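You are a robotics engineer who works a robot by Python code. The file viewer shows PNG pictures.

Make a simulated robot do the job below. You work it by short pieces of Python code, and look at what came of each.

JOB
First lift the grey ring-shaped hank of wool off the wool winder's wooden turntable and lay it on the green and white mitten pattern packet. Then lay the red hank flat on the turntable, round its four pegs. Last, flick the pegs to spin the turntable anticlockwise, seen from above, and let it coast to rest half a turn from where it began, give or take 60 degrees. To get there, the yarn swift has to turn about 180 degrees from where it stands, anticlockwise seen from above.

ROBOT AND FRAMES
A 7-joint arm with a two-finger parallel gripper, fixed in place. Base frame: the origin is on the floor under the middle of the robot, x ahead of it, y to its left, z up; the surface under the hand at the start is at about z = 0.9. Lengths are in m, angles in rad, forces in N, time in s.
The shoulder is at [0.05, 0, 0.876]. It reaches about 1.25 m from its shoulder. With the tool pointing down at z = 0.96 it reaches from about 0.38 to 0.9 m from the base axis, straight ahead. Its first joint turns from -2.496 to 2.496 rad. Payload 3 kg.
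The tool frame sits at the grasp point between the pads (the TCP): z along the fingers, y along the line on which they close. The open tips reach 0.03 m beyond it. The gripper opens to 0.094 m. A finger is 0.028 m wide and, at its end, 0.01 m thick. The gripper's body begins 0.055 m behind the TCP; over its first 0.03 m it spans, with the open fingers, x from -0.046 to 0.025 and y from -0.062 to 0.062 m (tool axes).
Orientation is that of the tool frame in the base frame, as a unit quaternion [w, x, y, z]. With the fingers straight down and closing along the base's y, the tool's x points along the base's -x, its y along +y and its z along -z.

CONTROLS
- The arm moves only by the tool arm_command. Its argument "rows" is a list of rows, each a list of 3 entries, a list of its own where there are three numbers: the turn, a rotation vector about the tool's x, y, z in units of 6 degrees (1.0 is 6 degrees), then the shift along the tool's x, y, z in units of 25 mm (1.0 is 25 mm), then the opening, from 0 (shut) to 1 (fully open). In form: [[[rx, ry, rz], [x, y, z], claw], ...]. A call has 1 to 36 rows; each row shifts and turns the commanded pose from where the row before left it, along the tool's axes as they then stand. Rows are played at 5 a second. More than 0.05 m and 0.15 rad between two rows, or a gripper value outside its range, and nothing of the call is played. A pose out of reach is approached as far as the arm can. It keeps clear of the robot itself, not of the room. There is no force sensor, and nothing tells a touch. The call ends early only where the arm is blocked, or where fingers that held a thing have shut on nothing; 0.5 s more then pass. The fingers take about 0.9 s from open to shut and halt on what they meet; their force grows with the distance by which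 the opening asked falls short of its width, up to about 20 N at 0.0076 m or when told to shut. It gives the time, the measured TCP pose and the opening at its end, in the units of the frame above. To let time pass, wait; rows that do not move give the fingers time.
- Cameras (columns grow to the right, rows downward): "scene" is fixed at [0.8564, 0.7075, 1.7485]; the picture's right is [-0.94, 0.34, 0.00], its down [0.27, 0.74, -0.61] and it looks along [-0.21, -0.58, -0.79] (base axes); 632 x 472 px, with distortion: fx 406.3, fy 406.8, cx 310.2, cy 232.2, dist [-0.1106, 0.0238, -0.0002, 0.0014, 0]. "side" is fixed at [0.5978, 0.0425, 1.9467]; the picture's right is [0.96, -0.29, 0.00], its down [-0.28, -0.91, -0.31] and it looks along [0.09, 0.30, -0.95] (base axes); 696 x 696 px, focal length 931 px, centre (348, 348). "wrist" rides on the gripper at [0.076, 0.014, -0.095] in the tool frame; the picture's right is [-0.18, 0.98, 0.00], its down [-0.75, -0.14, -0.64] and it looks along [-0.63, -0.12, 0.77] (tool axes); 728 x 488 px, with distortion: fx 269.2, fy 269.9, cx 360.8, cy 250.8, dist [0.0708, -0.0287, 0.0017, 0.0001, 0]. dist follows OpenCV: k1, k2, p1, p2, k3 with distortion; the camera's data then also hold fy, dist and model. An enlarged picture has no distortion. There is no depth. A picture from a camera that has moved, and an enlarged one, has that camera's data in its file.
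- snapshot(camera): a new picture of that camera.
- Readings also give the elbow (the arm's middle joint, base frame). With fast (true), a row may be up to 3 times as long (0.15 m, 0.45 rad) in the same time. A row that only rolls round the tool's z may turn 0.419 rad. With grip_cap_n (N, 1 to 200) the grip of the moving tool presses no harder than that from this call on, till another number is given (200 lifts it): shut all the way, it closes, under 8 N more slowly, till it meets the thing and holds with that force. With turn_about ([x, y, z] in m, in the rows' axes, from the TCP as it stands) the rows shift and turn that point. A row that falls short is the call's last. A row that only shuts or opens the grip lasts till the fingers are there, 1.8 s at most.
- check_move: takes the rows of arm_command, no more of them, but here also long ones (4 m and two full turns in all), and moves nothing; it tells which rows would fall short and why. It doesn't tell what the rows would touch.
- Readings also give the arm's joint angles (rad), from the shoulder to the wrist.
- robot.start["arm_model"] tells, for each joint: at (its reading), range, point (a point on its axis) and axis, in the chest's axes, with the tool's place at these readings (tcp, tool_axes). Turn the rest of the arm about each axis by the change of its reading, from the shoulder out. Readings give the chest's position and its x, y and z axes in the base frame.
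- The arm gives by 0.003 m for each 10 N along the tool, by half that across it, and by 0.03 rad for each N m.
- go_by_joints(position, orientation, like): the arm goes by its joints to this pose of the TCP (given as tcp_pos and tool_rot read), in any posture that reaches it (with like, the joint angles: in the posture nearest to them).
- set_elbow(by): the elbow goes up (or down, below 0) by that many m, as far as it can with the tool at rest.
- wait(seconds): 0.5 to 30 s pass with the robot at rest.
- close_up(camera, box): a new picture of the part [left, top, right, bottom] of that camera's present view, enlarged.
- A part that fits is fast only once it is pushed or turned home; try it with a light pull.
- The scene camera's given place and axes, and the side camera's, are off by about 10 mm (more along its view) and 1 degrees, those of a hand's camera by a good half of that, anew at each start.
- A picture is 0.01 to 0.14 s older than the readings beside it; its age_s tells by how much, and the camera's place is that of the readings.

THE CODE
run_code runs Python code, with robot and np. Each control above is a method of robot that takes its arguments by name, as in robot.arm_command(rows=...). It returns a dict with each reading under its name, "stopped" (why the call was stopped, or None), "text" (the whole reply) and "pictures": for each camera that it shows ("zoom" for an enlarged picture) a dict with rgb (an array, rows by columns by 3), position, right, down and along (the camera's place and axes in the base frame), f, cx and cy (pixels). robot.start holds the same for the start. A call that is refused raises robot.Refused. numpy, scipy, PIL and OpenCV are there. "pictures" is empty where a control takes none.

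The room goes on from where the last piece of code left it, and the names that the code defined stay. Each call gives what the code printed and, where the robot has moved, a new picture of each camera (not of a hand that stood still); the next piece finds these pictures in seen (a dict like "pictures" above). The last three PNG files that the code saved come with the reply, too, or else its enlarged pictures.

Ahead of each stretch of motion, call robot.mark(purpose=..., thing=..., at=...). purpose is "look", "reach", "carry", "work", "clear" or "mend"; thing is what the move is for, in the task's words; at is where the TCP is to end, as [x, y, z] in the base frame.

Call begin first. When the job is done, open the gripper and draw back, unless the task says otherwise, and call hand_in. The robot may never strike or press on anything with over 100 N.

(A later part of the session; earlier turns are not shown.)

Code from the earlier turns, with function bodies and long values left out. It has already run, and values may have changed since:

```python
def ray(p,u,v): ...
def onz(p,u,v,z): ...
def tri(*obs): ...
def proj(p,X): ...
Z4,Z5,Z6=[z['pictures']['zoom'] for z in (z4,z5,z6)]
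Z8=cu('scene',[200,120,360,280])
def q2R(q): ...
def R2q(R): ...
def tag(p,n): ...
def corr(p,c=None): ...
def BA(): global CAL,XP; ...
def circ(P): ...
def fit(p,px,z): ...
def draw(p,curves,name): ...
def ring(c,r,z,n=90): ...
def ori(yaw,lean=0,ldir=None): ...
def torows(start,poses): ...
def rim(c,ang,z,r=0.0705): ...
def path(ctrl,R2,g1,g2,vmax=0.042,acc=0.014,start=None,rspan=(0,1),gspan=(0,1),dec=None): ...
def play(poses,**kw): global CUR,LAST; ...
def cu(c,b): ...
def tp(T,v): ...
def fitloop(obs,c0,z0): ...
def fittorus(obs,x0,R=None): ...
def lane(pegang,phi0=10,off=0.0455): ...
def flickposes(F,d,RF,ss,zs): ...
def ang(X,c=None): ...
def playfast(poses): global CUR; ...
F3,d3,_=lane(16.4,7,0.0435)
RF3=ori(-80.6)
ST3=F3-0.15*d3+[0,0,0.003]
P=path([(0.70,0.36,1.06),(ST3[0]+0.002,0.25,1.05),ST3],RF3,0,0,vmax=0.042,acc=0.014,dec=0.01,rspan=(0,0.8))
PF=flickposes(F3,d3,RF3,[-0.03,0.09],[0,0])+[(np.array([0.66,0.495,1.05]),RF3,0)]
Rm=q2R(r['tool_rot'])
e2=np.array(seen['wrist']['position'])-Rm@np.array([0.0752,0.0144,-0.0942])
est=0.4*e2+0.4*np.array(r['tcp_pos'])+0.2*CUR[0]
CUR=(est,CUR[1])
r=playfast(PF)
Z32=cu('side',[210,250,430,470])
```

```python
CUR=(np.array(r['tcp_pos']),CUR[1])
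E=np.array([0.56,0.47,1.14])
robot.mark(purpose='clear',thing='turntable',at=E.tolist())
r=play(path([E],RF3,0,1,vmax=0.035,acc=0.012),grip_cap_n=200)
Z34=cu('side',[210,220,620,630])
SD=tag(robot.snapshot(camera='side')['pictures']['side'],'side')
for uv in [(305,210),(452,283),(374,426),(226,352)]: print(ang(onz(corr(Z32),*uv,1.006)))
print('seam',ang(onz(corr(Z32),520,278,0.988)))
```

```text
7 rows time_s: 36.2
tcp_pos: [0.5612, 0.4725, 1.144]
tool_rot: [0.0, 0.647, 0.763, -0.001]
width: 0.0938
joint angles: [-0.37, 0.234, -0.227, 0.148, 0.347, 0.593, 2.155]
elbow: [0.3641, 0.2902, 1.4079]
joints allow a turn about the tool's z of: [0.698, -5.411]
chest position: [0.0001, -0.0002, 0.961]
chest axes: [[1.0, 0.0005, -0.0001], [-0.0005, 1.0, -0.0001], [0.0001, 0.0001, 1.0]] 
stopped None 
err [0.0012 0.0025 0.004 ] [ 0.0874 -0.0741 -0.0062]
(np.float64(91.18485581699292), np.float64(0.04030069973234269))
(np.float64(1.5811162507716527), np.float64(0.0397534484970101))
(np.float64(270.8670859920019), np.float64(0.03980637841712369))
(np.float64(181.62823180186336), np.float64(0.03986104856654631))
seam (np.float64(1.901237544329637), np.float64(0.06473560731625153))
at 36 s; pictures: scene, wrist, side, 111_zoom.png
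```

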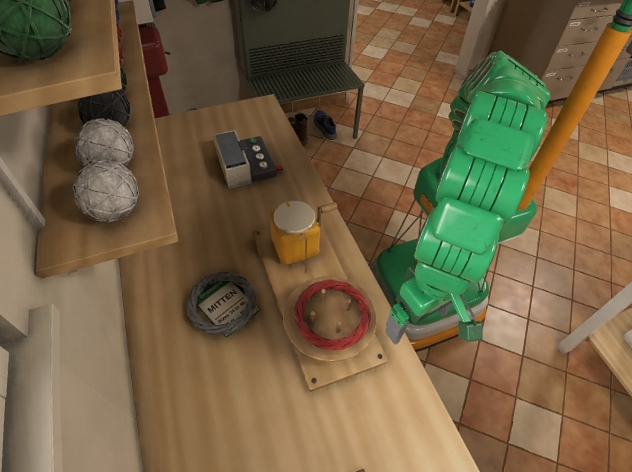

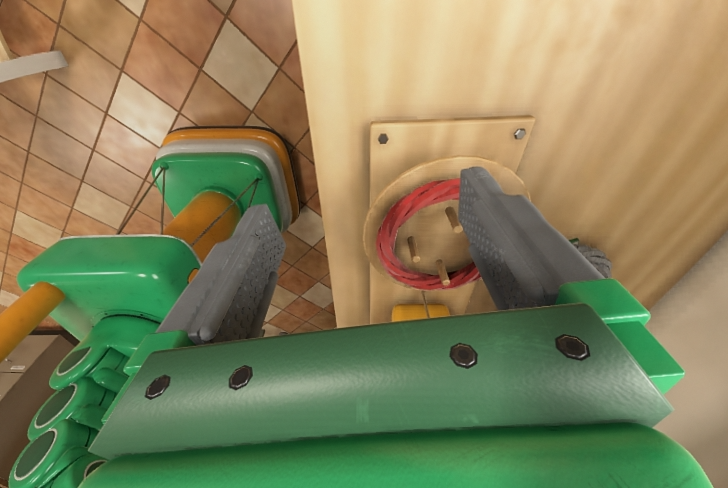

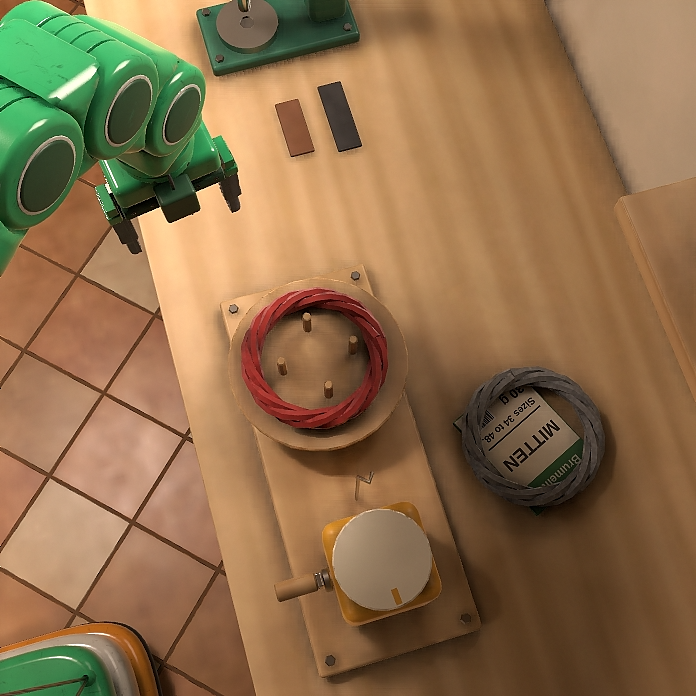

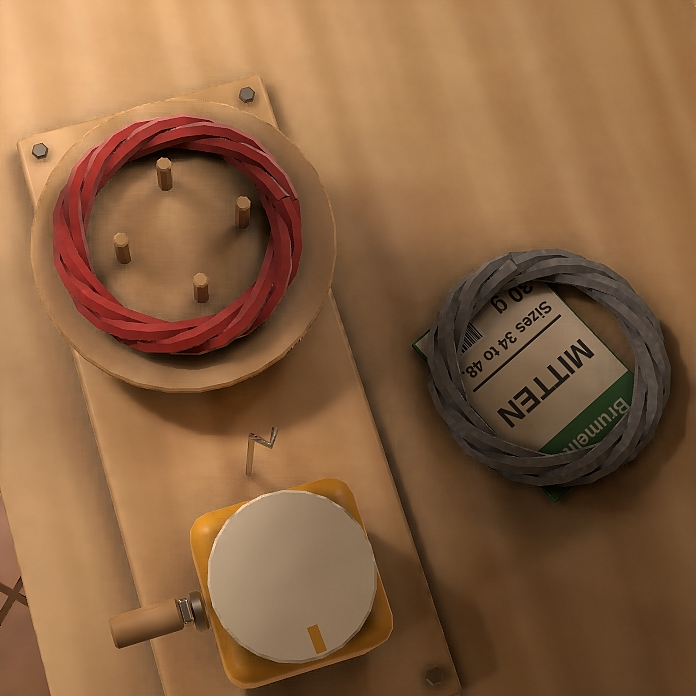

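Request:
hand_in()

```text
Handed in.
```

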